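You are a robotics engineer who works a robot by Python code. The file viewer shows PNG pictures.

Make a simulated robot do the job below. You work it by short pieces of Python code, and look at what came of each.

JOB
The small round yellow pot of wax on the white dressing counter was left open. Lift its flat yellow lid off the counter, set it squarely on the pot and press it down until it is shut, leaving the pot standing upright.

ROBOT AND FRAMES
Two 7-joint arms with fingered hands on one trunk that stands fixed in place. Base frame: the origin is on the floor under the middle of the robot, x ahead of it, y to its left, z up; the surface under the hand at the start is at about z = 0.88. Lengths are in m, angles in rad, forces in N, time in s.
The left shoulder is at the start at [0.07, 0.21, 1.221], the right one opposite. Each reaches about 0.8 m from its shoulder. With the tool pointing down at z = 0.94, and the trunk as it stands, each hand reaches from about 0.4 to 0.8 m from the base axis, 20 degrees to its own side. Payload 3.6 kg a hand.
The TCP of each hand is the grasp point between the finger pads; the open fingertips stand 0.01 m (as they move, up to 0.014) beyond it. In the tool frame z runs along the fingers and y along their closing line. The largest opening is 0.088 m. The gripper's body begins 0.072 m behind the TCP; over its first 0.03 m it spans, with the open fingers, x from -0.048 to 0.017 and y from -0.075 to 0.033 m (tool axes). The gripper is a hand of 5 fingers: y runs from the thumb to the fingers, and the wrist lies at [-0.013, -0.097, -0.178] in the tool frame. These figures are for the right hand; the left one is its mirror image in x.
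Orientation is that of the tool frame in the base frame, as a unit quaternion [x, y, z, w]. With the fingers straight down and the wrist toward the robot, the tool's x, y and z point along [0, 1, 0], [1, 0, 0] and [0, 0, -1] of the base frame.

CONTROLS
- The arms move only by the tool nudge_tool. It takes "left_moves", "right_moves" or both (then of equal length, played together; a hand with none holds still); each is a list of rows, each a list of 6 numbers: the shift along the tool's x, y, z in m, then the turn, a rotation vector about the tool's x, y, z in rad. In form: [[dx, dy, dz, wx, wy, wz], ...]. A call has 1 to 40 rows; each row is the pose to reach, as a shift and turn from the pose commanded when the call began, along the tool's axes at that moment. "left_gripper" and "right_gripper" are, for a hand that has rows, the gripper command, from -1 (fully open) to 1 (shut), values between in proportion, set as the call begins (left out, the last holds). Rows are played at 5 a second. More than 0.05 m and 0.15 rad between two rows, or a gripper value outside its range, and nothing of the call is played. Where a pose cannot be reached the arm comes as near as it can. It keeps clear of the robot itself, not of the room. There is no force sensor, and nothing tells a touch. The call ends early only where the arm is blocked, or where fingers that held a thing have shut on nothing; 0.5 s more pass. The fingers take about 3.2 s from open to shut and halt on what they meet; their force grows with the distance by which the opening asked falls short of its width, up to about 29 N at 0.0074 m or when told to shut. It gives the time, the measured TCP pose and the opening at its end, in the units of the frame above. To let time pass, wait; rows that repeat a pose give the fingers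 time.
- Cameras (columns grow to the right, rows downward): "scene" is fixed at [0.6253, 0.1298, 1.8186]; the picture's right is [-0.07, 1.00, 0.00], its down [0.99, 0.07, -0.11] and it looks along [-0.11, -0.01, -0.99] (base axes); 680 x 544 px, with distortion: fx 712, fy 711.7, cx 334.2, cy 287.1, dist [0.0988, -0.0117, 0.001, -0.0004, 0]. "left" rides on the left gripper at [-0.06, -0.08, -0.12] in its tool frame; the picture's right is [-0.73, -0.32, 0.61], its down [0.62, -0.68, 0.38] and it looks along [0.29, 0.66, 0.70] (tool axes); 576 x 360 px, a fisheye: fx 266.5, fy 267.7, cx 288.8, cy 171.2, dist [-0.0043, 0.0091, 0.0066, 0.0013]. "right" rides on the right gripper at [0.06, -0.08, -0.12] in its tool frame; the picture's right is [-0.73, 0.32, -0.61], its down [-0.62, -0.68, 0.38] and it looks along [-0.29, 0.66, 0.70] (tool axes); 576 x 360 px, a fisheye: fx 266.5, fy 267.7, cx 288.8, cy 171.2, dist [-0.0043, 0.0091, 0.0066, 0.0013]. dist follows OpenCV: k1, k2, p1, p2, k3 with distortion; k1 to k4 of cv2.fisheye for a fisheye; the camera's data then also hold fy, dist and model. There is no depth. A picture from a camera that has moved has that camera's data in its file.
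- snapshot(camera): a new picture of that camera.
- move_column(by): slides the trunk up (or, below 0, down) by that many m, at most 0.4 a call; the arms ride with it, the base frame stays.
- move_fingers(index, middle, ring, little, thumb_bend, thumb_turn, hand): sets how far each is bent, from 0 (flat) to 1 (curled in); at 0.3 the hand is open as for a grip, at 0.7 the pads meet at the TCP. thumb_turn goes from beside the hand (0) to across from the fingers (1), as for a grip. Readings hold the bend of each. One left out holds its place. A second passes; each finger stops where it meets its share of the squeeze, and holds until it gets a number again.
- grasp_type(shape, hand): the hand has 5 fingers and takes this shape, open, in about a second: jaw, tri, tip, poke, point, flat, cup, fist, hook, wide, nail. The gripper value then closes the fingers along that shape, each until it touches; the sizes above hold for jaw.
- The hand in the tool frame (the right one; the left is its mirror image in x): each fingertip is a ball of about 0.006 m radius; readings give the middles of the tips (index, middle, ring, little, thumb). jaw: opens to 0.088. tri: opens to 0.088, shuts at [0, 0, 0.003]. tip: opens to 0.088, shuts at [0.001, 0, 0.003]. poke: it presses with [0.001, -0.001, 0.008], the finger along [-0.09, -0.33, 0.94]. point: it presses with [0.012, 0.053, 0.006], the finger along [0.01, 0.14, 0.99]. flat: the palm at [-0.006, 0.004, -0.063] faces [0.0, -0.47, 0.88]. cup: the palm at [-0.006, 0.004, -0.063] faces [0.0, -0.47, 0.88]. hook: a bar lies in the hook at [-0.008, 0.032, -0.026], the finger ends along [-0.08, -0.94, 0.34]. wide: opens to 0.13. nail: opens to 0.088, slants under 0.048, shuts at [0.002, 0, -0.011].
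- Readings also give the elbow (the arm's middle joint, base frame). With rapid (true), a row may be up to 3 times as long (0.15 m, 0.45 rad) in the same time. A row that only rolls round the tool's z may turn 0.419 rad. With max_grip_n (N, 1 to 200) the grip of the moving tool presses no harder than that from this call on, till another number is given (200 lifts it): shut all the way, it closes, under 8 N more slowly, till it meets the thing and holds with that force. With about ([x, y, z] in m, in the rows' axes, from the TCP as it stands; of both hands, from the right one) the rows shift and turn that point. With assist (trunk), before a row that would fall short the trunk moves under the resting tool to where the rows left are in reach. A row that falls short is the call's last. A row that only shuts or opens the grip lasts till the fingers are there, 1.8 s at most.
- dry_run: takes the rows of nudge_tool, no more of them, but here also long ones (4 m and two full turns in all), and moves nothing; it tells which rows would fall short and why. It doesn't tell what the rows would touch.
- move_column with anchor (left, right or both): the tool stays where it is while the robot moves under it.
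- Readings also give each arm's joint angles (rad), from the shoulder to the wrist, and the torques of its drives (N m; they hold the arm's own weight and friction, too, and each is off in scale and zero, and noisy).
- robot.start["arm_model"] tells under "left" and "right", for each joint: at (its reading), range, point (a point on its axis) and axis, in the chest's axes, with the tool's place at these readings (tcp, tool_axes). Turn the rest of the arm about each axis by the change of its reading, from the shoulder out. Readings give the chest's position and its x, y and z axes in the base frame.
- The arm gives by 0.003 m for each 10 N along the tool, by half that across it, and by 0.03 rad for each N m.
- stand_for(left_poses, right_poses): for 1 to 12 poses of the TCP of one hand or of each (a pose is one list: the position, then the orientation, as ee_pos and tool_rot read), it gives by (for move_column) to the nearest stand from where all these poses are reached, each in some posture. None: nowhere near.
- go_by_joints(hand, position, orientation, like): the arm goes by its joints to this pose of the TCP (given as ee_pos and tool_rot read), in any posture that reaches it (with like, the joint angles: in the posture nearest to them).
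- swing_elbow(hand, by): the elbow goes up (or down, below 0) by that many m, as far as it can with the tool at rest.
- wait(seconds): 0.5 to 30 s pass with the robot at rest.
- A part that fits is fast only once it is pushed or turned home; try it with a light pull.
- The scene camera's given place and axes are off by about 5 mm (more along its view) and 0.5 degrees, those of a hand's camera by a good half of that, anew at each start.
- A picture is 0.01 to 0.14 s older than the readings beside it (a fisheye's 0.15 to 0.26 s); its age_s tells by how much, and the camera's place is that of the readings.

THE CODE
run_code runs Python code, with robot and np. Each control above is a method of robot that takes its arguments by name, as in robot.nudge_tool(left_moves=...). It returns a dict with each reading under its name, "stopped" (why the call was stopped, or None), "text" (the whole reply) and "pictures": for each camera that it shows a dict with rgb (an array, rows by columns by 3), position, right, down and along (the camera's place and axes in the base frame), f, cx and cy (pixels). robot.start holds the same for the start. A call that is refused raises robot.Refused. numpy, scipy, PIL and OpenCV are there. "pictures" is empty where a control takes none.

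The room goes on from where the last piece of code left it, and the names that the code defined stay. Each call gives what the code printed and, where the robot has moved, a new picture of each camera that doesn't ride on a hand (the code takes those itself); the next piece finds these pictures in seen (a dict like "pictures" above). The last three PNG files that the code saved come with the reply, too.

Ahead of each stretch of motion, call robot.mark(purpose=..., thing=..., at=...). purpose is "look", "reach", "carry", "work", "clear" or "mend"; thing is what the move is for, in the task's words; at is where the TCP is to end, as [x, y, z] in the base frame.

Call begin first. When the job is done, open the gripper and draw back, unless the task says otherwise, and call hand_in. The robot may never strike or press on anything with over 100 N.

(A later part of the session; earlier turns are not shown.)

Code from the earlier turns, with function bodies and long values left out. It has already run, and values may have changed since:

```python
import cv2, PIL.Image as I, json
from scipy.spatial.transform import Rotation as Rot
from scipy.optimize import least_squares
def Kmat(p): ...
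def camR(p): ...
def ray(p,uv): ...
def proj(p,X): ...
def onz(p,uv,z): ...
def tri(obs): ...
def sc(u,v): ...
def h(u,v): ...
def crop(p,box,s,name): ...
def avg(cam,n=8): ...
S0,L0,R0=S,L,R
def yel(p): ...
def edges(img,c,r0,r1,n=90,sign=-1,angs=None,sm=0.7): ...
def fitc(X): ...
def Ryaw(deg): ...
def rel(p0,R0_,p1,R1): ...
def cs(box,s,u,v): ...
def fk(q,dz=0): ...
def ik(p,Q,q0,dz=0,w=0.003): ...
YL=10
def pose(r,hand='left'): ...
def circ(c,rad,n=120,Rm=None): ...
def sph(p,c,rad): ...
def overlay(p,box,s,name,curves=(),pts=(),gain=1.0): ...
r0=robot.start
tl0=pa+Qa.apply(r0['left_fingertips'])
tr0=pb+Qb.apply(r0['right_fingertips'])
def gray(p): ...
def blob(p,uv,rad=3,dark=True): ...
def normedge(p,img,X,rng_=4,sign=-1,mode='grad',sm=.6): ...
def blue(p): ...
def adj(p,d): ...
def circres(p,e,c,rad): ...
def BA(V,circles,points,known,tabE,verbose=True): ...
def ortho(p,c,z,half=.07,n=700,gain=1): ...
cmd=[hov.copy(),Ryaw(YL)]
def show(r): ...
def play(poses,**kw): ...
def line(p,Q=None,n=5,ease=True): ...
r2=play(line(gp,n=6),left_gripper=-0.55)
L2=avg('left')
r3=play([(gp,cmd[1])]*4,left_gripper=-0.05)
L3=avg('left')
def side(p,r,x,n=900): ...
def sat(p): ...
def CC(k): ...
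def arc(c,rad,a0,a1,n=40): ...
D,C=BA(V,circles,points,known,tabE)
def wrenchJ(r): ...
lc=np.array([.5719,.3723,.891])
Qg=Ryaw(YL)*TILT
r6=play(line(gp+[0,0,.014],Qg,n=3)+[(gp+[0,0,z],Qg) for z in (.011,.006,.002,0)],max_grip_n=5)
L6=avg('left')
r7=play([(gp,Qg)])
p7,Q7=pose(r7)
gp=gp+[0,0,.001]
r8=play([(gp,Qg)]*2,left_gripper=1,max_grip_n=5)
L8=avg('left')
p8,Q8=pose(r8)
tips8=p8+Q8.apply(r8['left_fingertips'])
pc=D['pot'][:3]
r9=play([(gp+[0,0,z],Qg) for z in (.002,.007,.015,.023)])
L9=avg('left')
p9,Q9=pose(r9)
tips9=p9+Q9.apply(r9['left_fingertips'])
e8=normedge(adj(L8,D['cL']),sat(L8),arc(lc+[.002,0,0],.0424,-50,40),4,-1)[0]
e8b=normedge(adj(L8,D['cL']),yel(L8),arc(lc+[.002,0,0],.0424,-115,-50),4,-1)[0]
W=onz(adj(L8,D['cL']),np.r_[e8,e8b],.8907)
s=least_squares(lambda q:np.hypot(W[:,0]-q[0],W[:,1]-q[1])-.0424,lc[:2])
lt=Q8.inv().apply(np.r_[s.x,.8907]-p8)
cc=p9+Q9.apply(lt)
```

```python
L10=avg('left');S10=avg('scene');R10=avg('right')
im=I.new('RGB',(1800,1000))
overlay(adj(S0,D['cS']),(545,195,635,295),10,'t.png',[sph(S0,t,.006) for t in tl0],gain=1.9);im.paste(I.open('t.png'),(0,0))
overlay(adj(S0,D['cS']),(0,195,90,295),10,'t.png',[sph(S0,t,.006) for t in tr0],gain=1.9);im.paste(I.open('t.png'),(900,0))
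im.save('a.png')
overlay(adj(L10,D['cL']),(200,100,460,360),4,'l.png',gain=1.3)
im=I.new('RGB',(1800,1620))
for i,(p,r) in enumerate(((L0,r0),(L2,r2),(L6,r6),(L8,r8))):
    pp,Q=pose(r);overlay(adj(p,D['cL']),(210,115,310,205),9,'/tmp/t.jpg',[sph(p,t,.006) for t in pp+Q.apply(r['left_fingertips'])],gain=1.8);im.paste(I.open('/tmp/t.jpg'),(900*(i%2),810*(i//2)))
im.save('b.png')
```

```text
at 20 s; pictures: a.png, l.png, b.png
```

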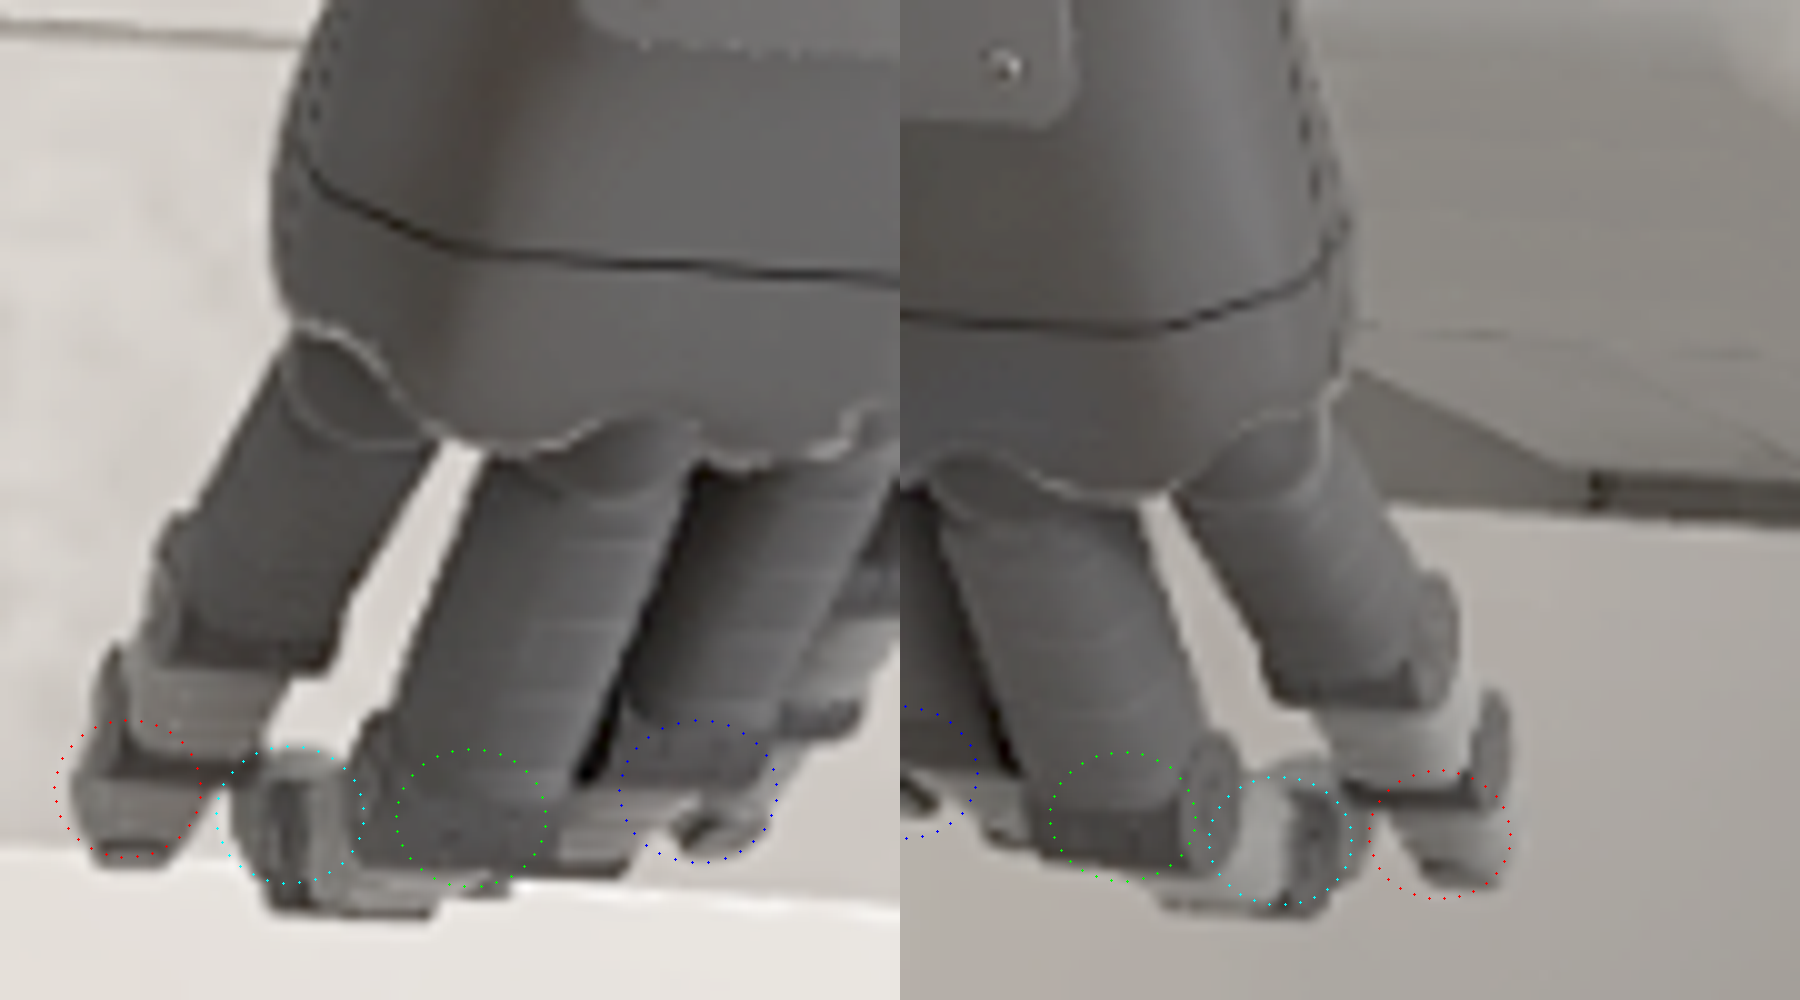

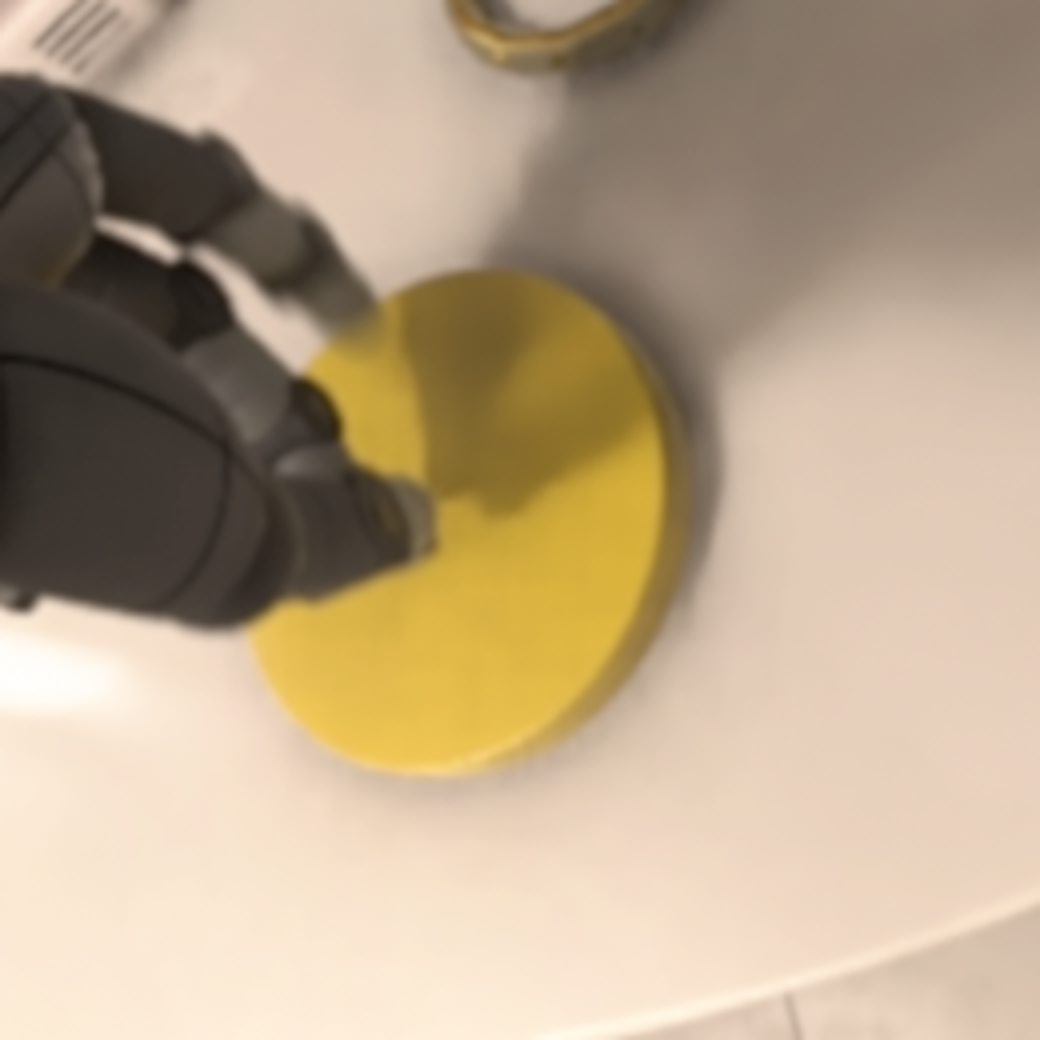

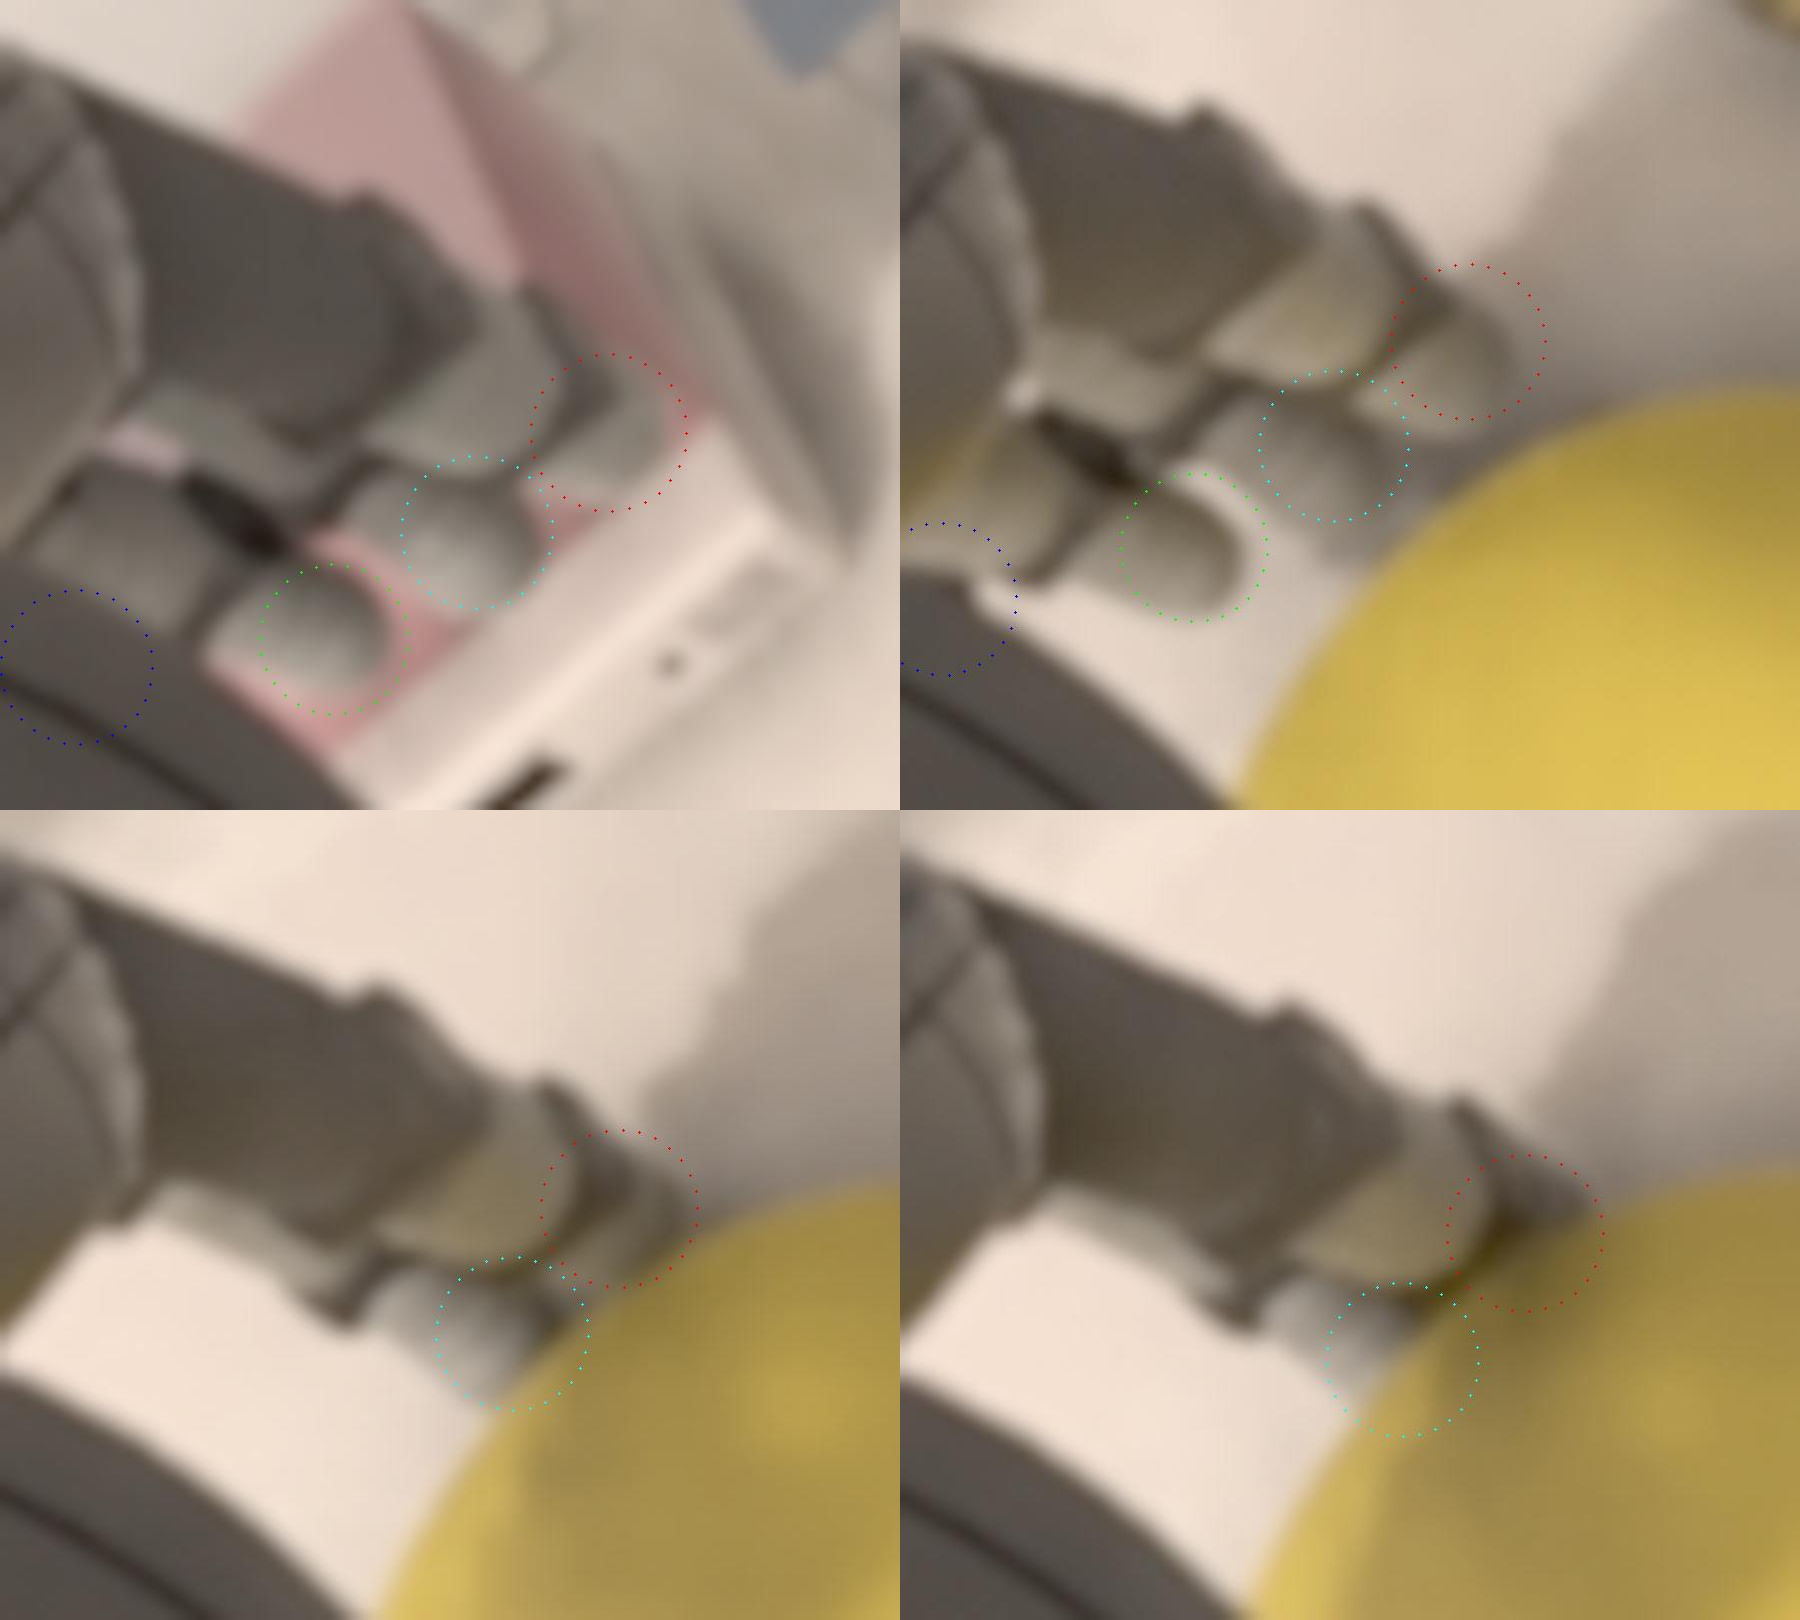

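```python
L10=avg('left');S10=avg('scene')
A=adj(L10,D['cL'])
nl=np.array([.578,.376,.8905])
et=np.r_[normedge(A,sat(L10),arc(nl,.0424,-40,10,20),5,-1)[0],normedge(A,yel(L10),arc(nl,.0424,-215,-70,50),5,-1)[0]]
for z in (.888,.8895,.891): print(z,fitc(onz(A,et,z)))
lc=np.r_[fitc(onz(A,et,.8905))[0][:2],.8905]
As=adj(S10,D['cS']);print(fitc(onz(As,normedge(As,yel(S10),arc(lc,.0424,-175,-10,40),3,-1)[0],.8905)))
# unwrap the near side
an=np.radians(np.linspace(-200,-50,900));zs=np.linspace(.006,-.016,440);AN,ZS=np.meshgrid(an,zs)
uv=proj(A,lc+np.c_[.0425*np.cos(AN.ravel()),.0425*np.sin(AN.ravel()),ZS.ravel()]).reshape(440,900,2).astype(np.float32)
o=cv2.remap(L10['f32'].astype(np.float32),uv[...,0],uv[...,1],cv2.INTER_CUBIC)
prof=o[:,330:480].mean(1)
for i in range(0,440,20): print(round(zs[i],4),prof[i].round(0))
I.fromarray(np.clip(o*1.2,0,255).astype(np.uint8)).save('a.png')
overlay(A,(220,130,400,310),6,'l.png',[circ(lc,.0425),circ(lc-[0,0,.009],.0425)],gain=1.3)
```

```text
0.888 (array([0.5787, 0.3776, 0.043 ]), np.float64(0.00107273523426162))
0.8895 (array([0.5779, 0.3767, 0.0426]), np.float64(0.0010608398247744534))
0.891 (array([0.5771, 0.3758, 0.0421]), np.float64(0.0010489457205996287))
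(array([0.5779, 0.3765, 0.0428]), np.float64(0.00015042220272694593))
0.006 [213. 165.  42.]
0.005 [213. 165.  43.]
0.004 [210. 164.  45.]
0.003 [202. 157.  45.]
0.002 [187. 145.  43.]
0.001 [168. 128.  39.]
-0.0 [149. 113.  37.]
-0.001 [138. 104.  38.]
-0.002 [132. 100.  40.]
-0.003 [129.  98.  42.]
-0.004 [126.  96.  43.]
-0.005 [124.  95.  43.]
-0.006 [122.  93.  44.]
-0.007 [121.  94.  48.]
-0.008 [123.  97.  57.]
-0.009 [127. 103.  68.]
-0.01 [132. 110.  81.]
-0.011 [138. 116.  91.]
-0.012 [142. 121.  98.]
-0.013 [146. 124. 103.]
-0.014 [150. 128. 107.]
-0.015 [155. 133. 112.]
at 20 s; pictures: a.png, l.png
```

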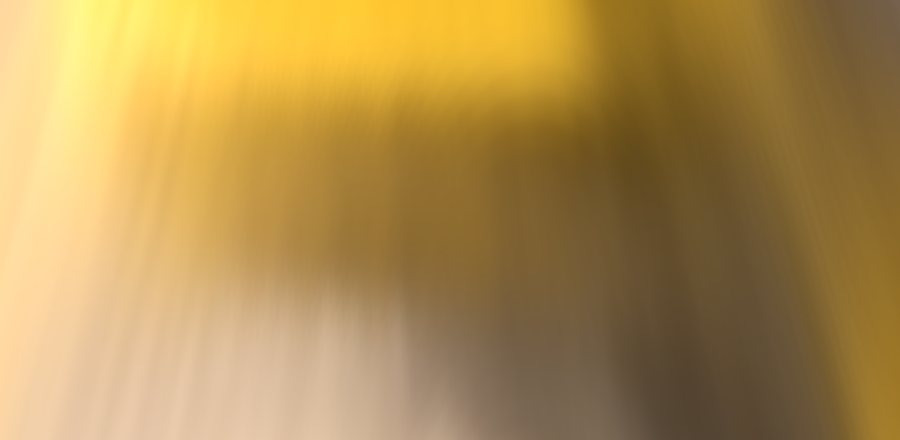

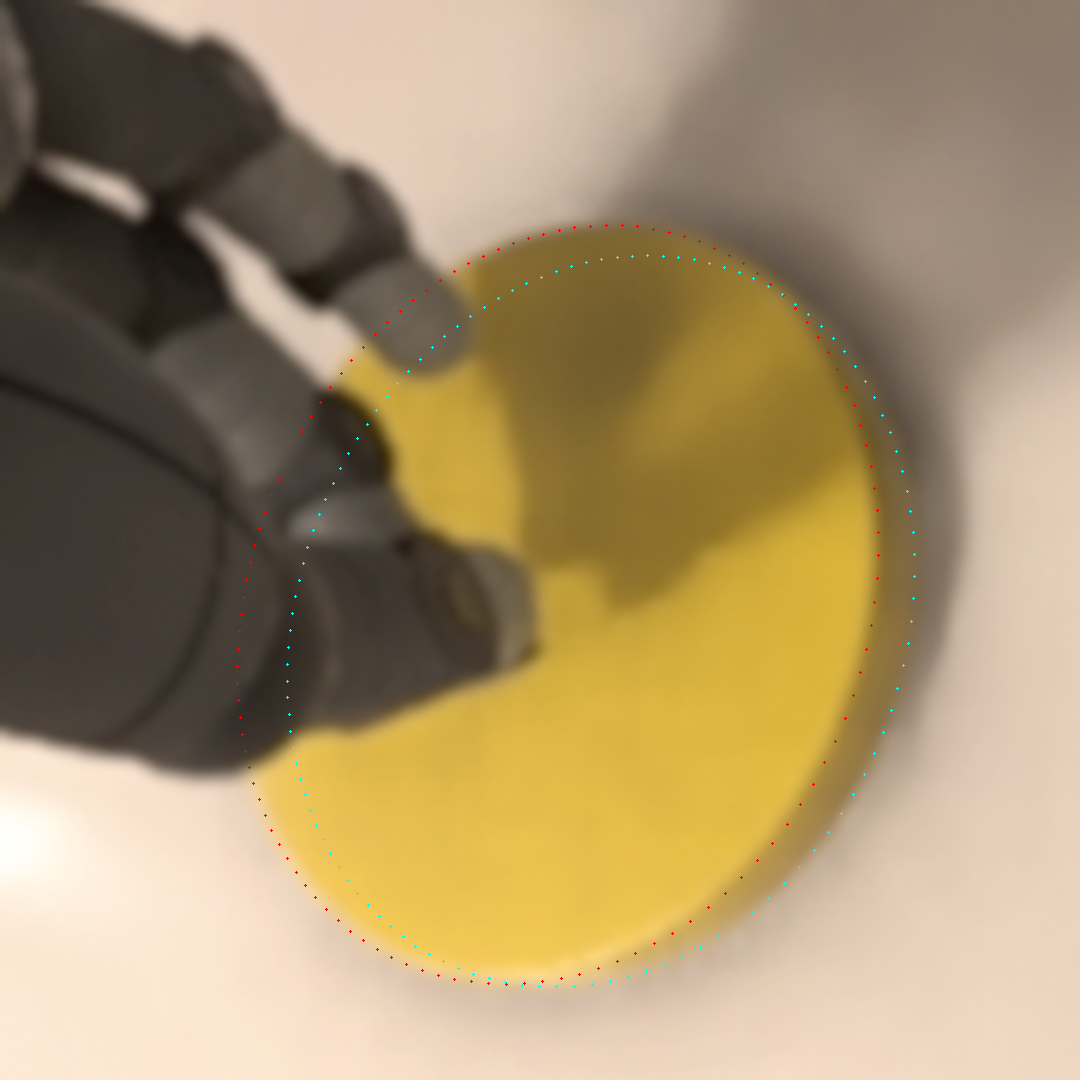

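```python
cmd[0],cmd[1]=pose(r9)
lc=np.array([.5778,.3765,.8895])
n=np.array([.15,-.034,1]);n/=np.linalg.norm(n)
TILT=Rot.align_vectors([[0,0,1]],[n])[0]
Qg=Ryaw(YL)*TILT;print(Qg.apply(n))
ct=np.array([.008,-.0005,.0019])   # lid axis at tip height, tool frame
gp=np.r_[lc[:2],.8860]-Qg.apply(ct);print(gp)
gp=gp+[0,0.0003,0]
robot.mark(purpose='mend',thing='flat yellow lid',at=gp.tolist())
r=robot.grasp_type(shape='jaw',hand='left');show(r)
r11=play(line(gp+[0,0,.014],Qg,n=3)+[(gp+[0,0,z],Qg) for z in (.011,.006,.002,0)],max_grip_n=8) if r['left_grip_width']>.08 else None
if r11:
    L11=avg('left')
    p11,Q11=pose(r11);tips11=p11+Q11.apply(r11['left_fingertips']);print(tips11,np.hypot(*(tips11-lc)[:,:2].T))
    overlay(adj(L11,D['cL']),(200,100,460,360),4,'l.png',[circ(lc,.0425),circ(lc-[0,0,.009],.0425)]+[sph(L11,t,.006) for t in tips11],gain=1.3)
```

```text
[ 0. -0. -1.]
[0.5795 0.3691 0.8891]
t 20.8 stopped None pos [0.5741 0.3711 0.9119] err [0. 0. 0.] roterr [ 0.     -0.      0.0015] w 0.0817
 tips [[-0.005, 0.0493, 0.0024], [0.0088, 0.0452, 0.0057], [0.0226, 0.0413, 0.0013], [0.0369, 0.0389, -0.0124], [0.0002, -0.0488, 0.0017]] [0.3, 0.34, 0.37, 0.42, 0.35, 0.98]
 q [1.154, 1.143, -1.438, 1.653, 0.822, -0.887, 0.942] tau [10.47, 3.73, 6.1, 0.56, -0.31, 0.25, -0.05] [0.003, 0.0007, 1.2215]
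t 22.6 stopped None pos [0.5794 0.3693 0.8896] err [-0.0001 -0.0001  0.0005] roterr [ 0.0024 -0.0001 -0.0026] w 0.0814
 tips [[-0.0044, 0.0487, 0.0028], [0.0083, 0.0505, 0.0044], [0.0224, 0.0503, 0.0], [0.0359, 0.0477, -0.0168], [0.0002, -0.0497, 0.001]] [0.31, 0.3, 0.3, 0.3, 0.35, 0.97]
 q [1.077, 1.15, -1.417, 1.569, 0.93, -0.672, 0.916] tau [8.78, 3.98, 5.2, 0.17, -0.16, 0.23, 0.04] [0.0028, 0.0006, 1.2215]
[[0.6282 0.3731 0.8891]
 [0.628  0.3855 0.8858]
 [0.6252 0.3999 0.888 ]
 [0.6194 0.4149 0.9026]
 [0.5305 0.3607 0.8869]] [0.0505 0.051  0.0528 0.0566 0.0498]
at 24 s; pictures: scene, l.png
```

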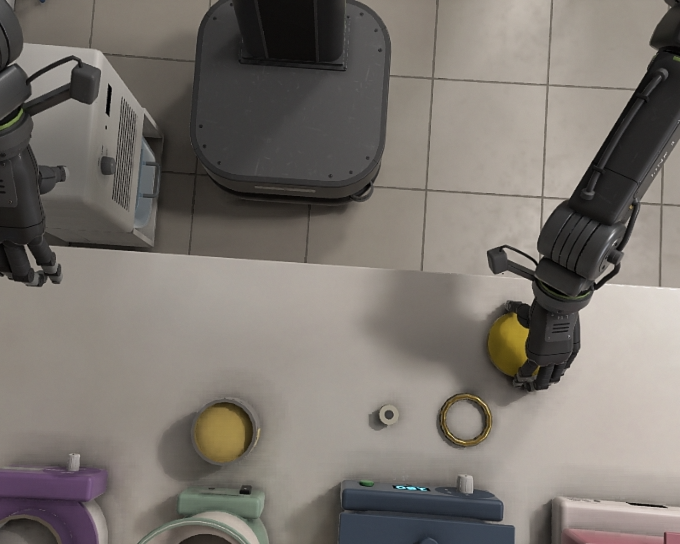

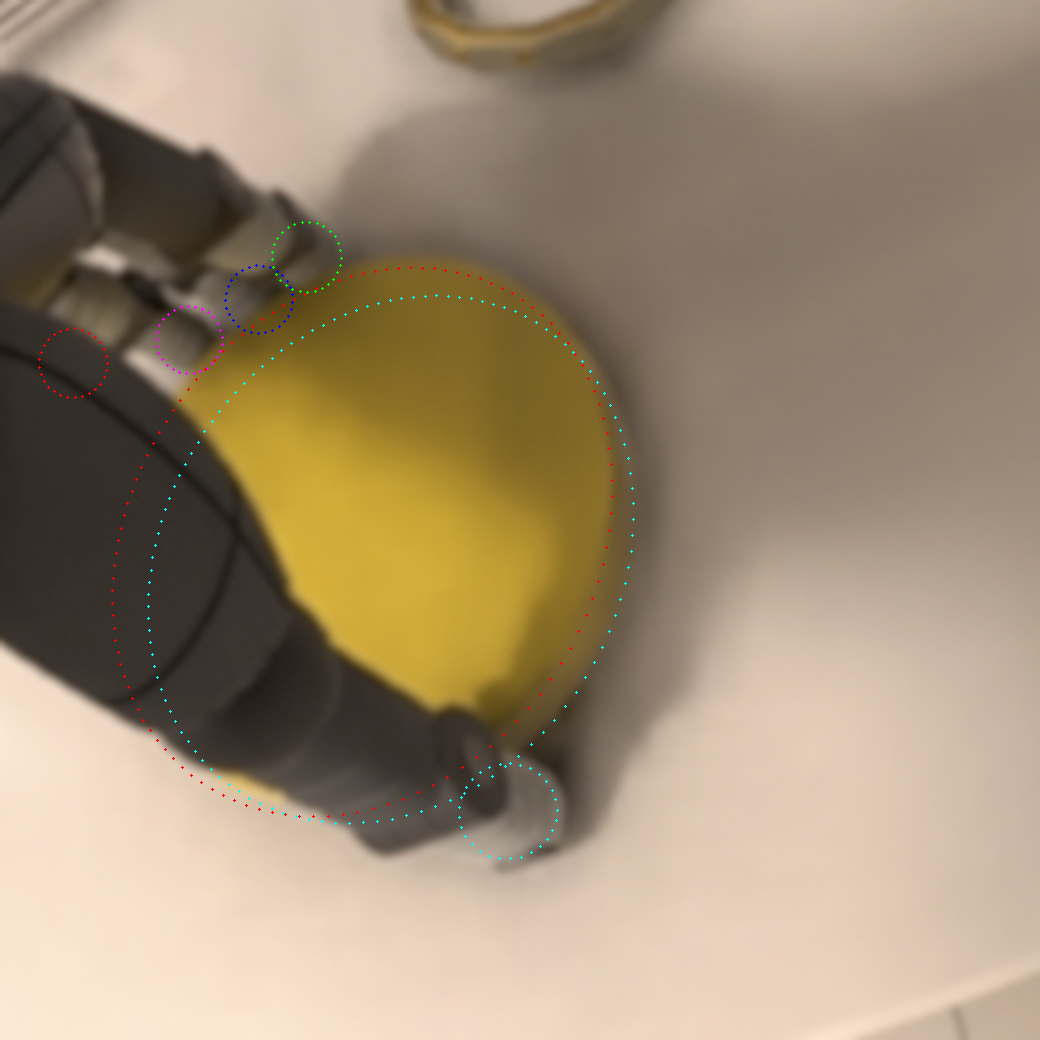

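```python
def look(r,c,name='l.png',extra=()):
    Lx=avg('left',4);p,Q=pose(r);tp=p+Q.apply(r['left_fingertips']);print(tp[:,2],np.hypot(*(tp-c)[:,:2].T))
    overlay(adj(Lx,D['cL']),(210,120,410,340),5,name,[circ(c,.0425),circ(c-[0,0,.009],.0425)]+[sph(Lx,t,.006) for t in tp]+list(extra),gain=1.3);return Lx
r12=robot.move_fingers(middle=.34,ring=.365,thumb_bend=.335,hand='left');show(r12)
L12=look(r12,lc)
```

```text
t 26.6 stopped None pos [0.5793 0.3693 0.8895] err [-0.0002 -0.0001  0.0004] roterr [ 0.0024 -0.0001 -0.0026] w 0.0821
 tips [[-0.0044, 0.0487, 0.0028], [0.0086, 0.0498, 0.003], [0.0229, 0.0453, -0.0003], [0.0359, 0.0477, -0.0168], [0.0, -0.0486, 0.0016]] [0.31, 0.31, 0.34, 0.3, 0.35, 0.97]
 q [1.077, 1.15, -1.417, 1.567, 0.929, -0.668, 0.915] tau [8.67, 4.11, 4.77, 0.41, -0.01, -0.06, -0.04] [0.0027, 0.0005, 1.2215]
[0.889  0.887  0.888  0.9025 0.8863] [0.0504 0.0501 0.0481 0.0565 0.0489]
at 27 s; pictures: scene, l.png
```

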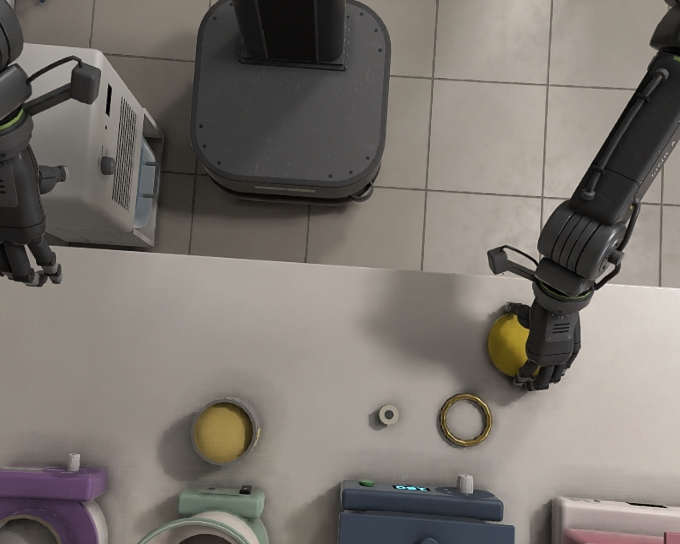

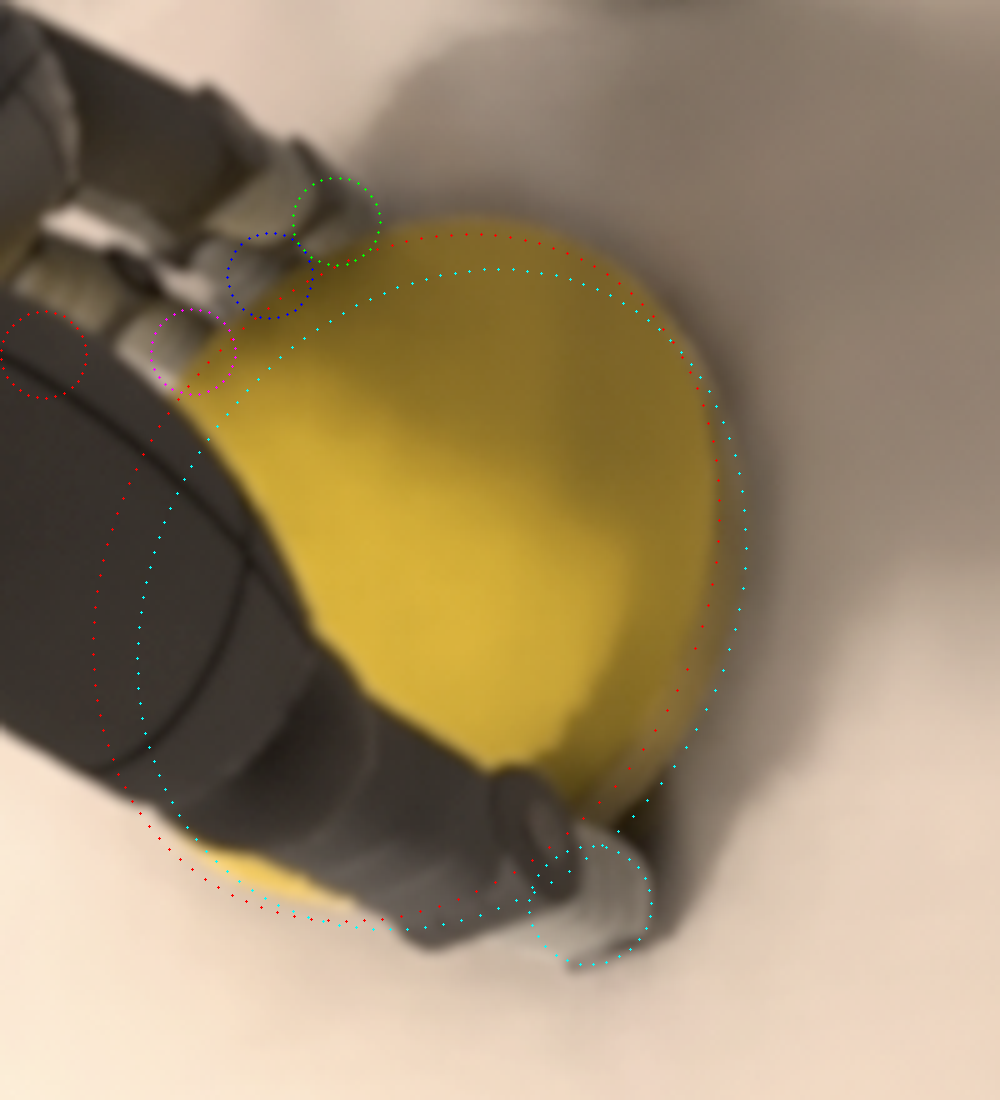

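```python
def lidfit(Lx,r,c0,z=None,yaw=YL,arcs=((-62,12,'s'),(-135,-75,'y')),free_z=False):
    A=adj(Lx,D['cL']);c=np.array(c0,float)
    for it,rg in enumerate((6,3)):
        E=np.vstack([normedge(A,sat(Lx) if m=='s' else Lx['f32'][...,0],circ(c,.0425,361),rg,-1)[0][np.arange(a0+yaw,a1+yaw,2).astype(int)%360] for a0,a1,m in arcs])
        f=lambda q:circres(A,E,np.r_[q[:2],q[2] if free_z else c[2]],.0425)
        s=least_squares(f,c,loss='soft_l1',f_scale=.5,x_scale=.001);c=np.r_[s.x[:2],s.x[2] if free_z else c[2]]
    return c,np.median(np.abs(s.fun)),E
for nm,Lx,r,c0 in (('2',L2,r2,[.5894,.3705]),('3',L3,r3,[.5894,.3705]),('6',L6,r6,[.5719,.3723]),('8',L8,r8,[.574,.371]),('11',L11,r11,[.579,.3765]),('12',L12,r12,[.58,.3765])):
    c,e,E=lidfit(Lx,r,np.r_[c0,.890]);p,Q=pose(r);tp=p+Q.apply(r['left_fingertips'])
    print(nm,c,round(e,2),'gap',(np.hypot(*(tp-c)[:,:2].T)-.0425)[[0,1,2,4]],'z',tp[[0,1,2,4],2],r['left_grip_width'],r['left_bend'])
im=I.new('RGB',(1800,1200))
for i,(p,r) in enumerate(((L0,r0),(L3,r3),(L6,r6),(L8,r8),(L11,r11),(L12,r12))):
    pp,Q=pose(r);overlay(adj(p,D['cL']),(280,250,355,325),8,'/tmp/t.jpg',[sph(p,t,.006) for t in pp+Q.apply(r['left_fingertips'])],gain=1.5);im.paste(I.open('/tmp/t.jpg'),(600*(i%3),600*(i//3)))
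im.save('b.png')
```

```text
2 [0.5902 0.3711 0.89  ] 0.5 gap [0.013  0.0138 0.0163 0.0161] z [0.8902 0.8903 0.8927 0.8916] 0.0986 [0.26, 0.26, 0.25, 0.2, 0.1, 0.97]
3 [0.5893 0.3712 0.89  ] 0.28 gap [0.0036 0.004  0.0045 0.0033] z [0.8888 0.8873 0.8903 0.8883] 0.0816 [0.33, 0.33, 0.36, 0.38, 0.32, 0.98]
6 [0.5718 0.372  0.89  ] 0.29 gap [ 0.0088  0.0089 -0.0233  0.0059] z [0.8882 0.886  0.9351 0.8867] 0.0819 [0.3, 0.3, 0.95, 0.95, 0.34, 0.97]
8 [0.5741 0.3711 0.89  ] 0.31 gap [ 0.0059  0.0048 -0.0218  0.0048] z [0.8864 0.8862 0.937  0.8849] 0.0799 [0.31, 0.33, 0.96, 0.97, 0.37, 0.98]
11 [0.5795 0.3759 0.89  ] 0.32 gap [0.0063 0.0069 0.0091 0.0088] z [0.8891 0.8858 0.888  0.8869] 0.0814 [0.31, 0.3, 0.3, 0.3, 0.35, 0.97]
12 [0.58   0.3761 0.89  ] 0.3 gap [0.0058 0.0056 0.0039 0.0083] z [0.889  0.887  0.888  0.8863] 0.0821 [0.31, 0.31, 0.34, 0.3, 0.35, 0.97]
at 27 s; pictures: b.png
```

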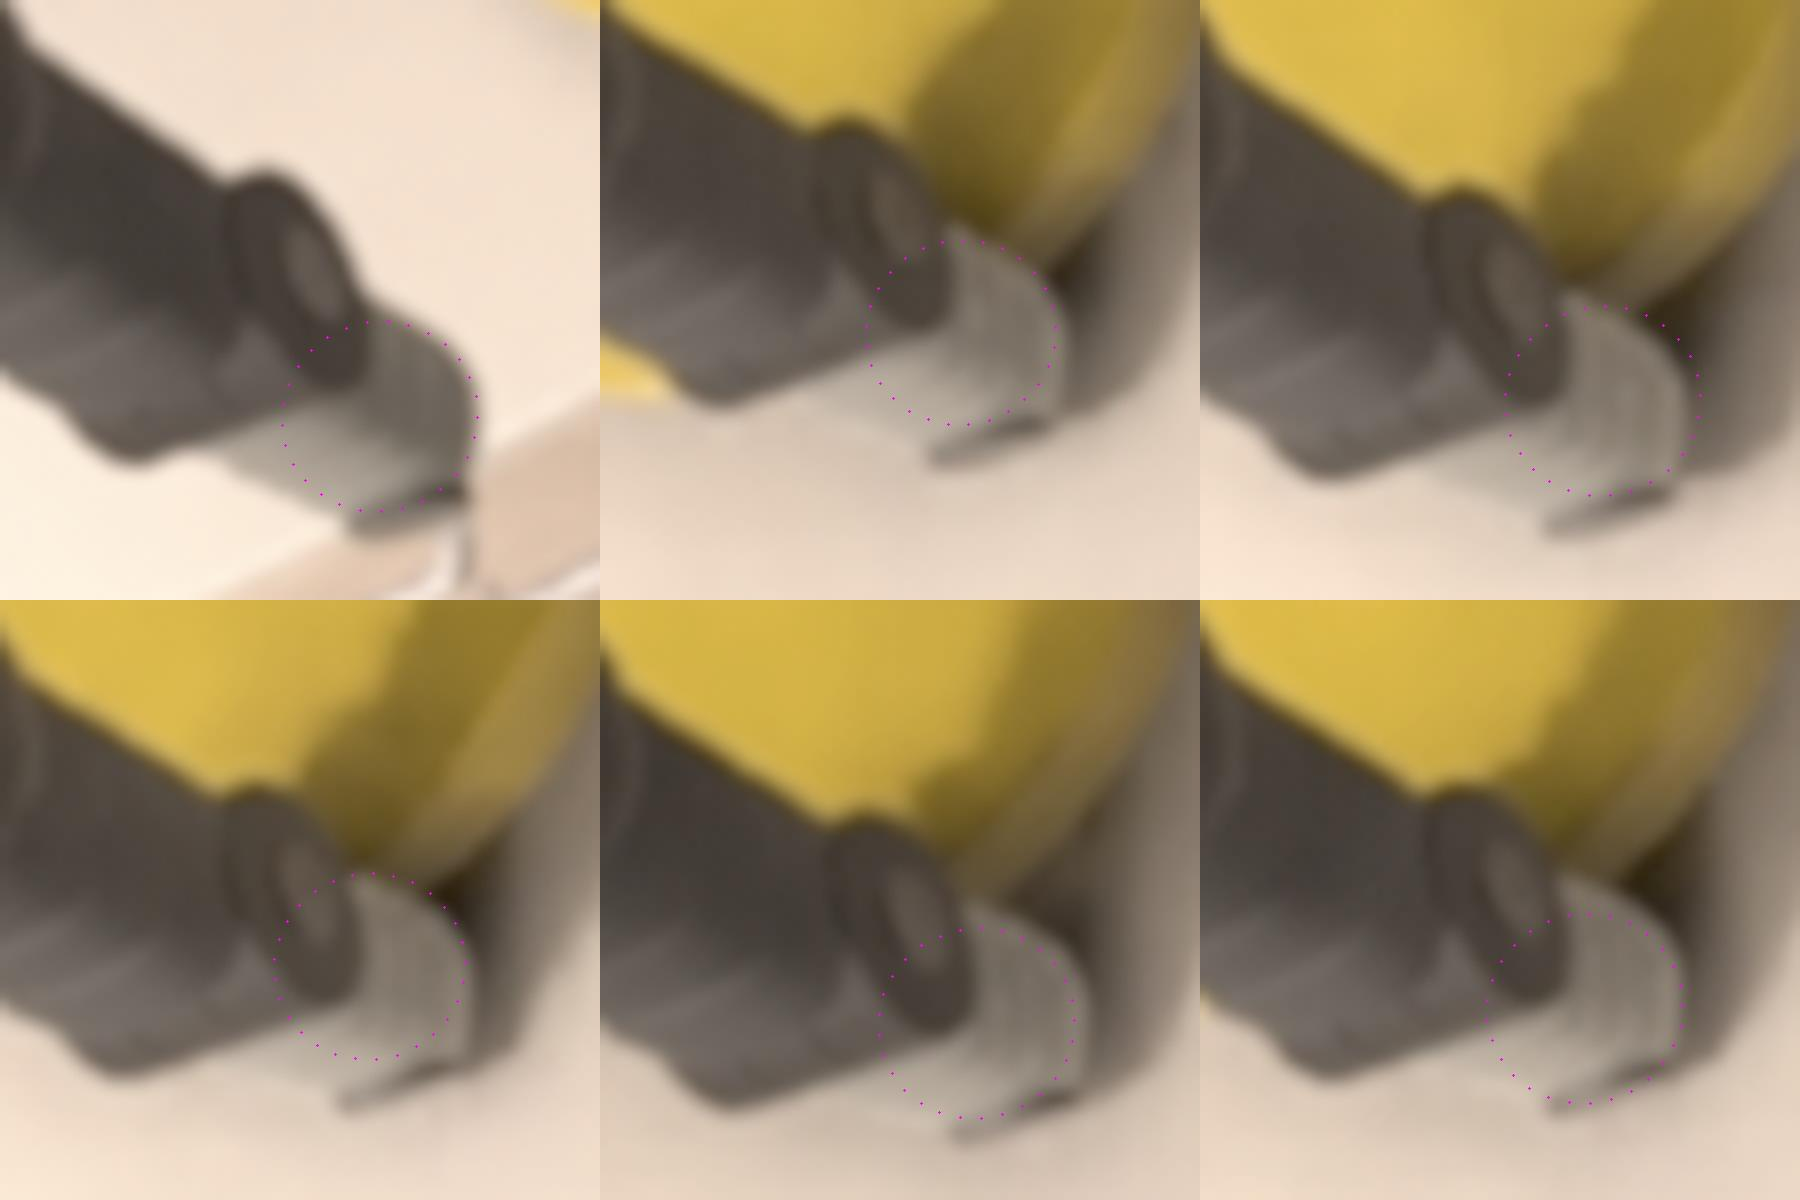

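```python
lc=np.array([.58,.3761,.89])
r13=robot.move_fingers(middle=.355,ring=.37,thumb_bend=.37,hand='left');show(r13)
L13=look(r13,lc)
print(lidfit(L13,r13,lc)[:2])
```

```text
t 27.6 stopped None pos [0.5796 0.3694 0.8898] err [0.0001 0.     0.0007] roterr [ 0.0042 -0.0042 -0.0023] w 0.0813
 tips [[-0.0044, 0.0487, 0.0028], [0.0095, 0.0486, 0.0032], [0.0237, 0.0427, 0.0002], [0.0359, 0.0477, -0.0168], [-0.0014, -0.0481, 0.0009]] [0.31, 0.32, 0.36, 0.3, 0.37, 0.96]
 q [1.077, 1.15, -1.417, 1.567, 0.925, -0.668, 0.916] tau [7.74, 4.46, 4.41, 0.71, 0.12, -0.09, 0.02] [0.0028, 0.0005, 1.2215]
[0.8895 0.8871 0.8878 0.903  0.8873] [0.0485 0.0472 0.0446 0.0554 0.0502]
(array([0.5801, 0.375 , 0.89  ]), np.float64(0.410621793099335))
at 28 s; pictures: scene, l.png
```

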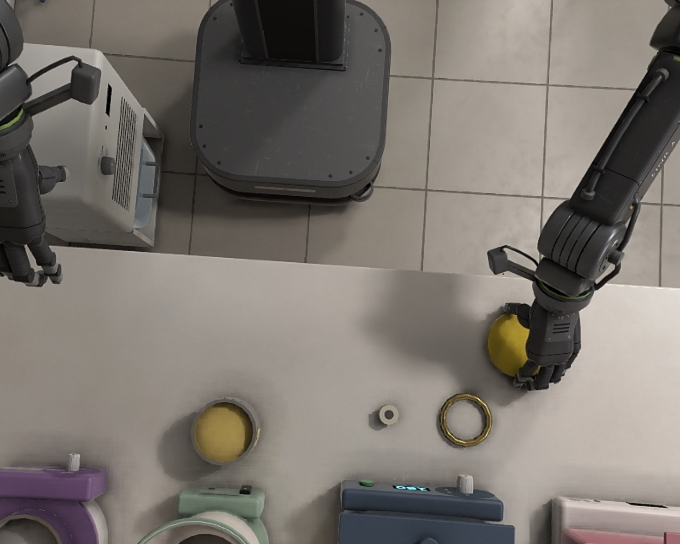

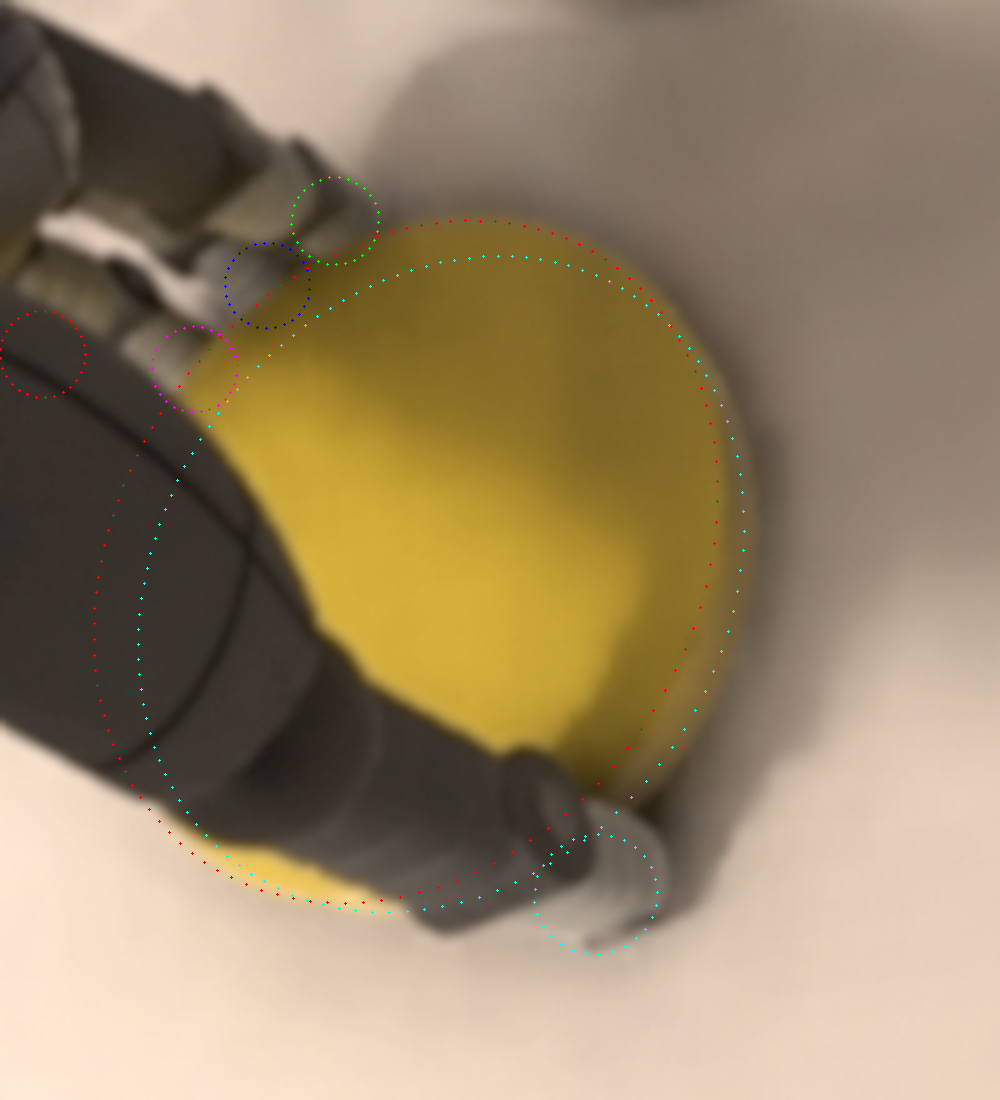

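```python
lc=np.array([.5801,.375,.89]);p13,Q13=pose(r13);lt=Q13.inv().apply(lc-p13)
robot.mark(purpose='carry',thing='flat yellow lid',at=[float(pc[0]),float(pc[1]-.008),0.93])
r14=play([(gp+[0,0,z],Qg) for z in (.001,.002,.003,.004,.0055)])
p14,Q14=pose(r14);cc=p14+Q14.apply(lt)
L14=look(r14,cc)
print(cc,lidfit(L14,r14,cc)[:2],lidfit(L14,r14,cc,free_z=True)[:2],lidfit(L13,r13,lc,free_z=True)[:2])
```

```text
t 28.8 stopped None pos [0.5799 0.3704 0.8941] err [ 0.0004  0.001  -0.0005] roterr [ 0.0019  0.0055 -0.003 ] w 0.0815
 tips [[-0.0044, 0.0487, 0.0028], [0.0089, 0.0468, 0.0039], [0.0219, 0.0442, -0.0005], [0.0359, 0.0477, -0.0168], [-0.0006, -0.0478, 0.0018]] [0.31, 0.33, 0.36, 0.3, 0.37, 0.97]
 q [1.084, 1.155, -1.414, 1.573, 0.939, -0.681, 0.906] tau [10.59, 4.69, 6.26, 0.4, -0.12, 0.37, -0.07] [0.0029, 0.0007, 1.2215]
[0.8934 0.8903 0.8927 0.9069 0.891 ] [0.0484 0.0455 0.0458 0.0563 0.0496]
[0.5804 0.376  0.8943] (array([0.576 , 0.3761, 0.8943]), np.float64(0.5856112345984823)) (array([0.5687, 0.3738, 0.9021]), np.float64(0.26161586551125665)) (array([0.5798, 0.375 , 0.8903]), np.float64(0.39972446636912))
at 29 s; pictures: scene, l.png
```

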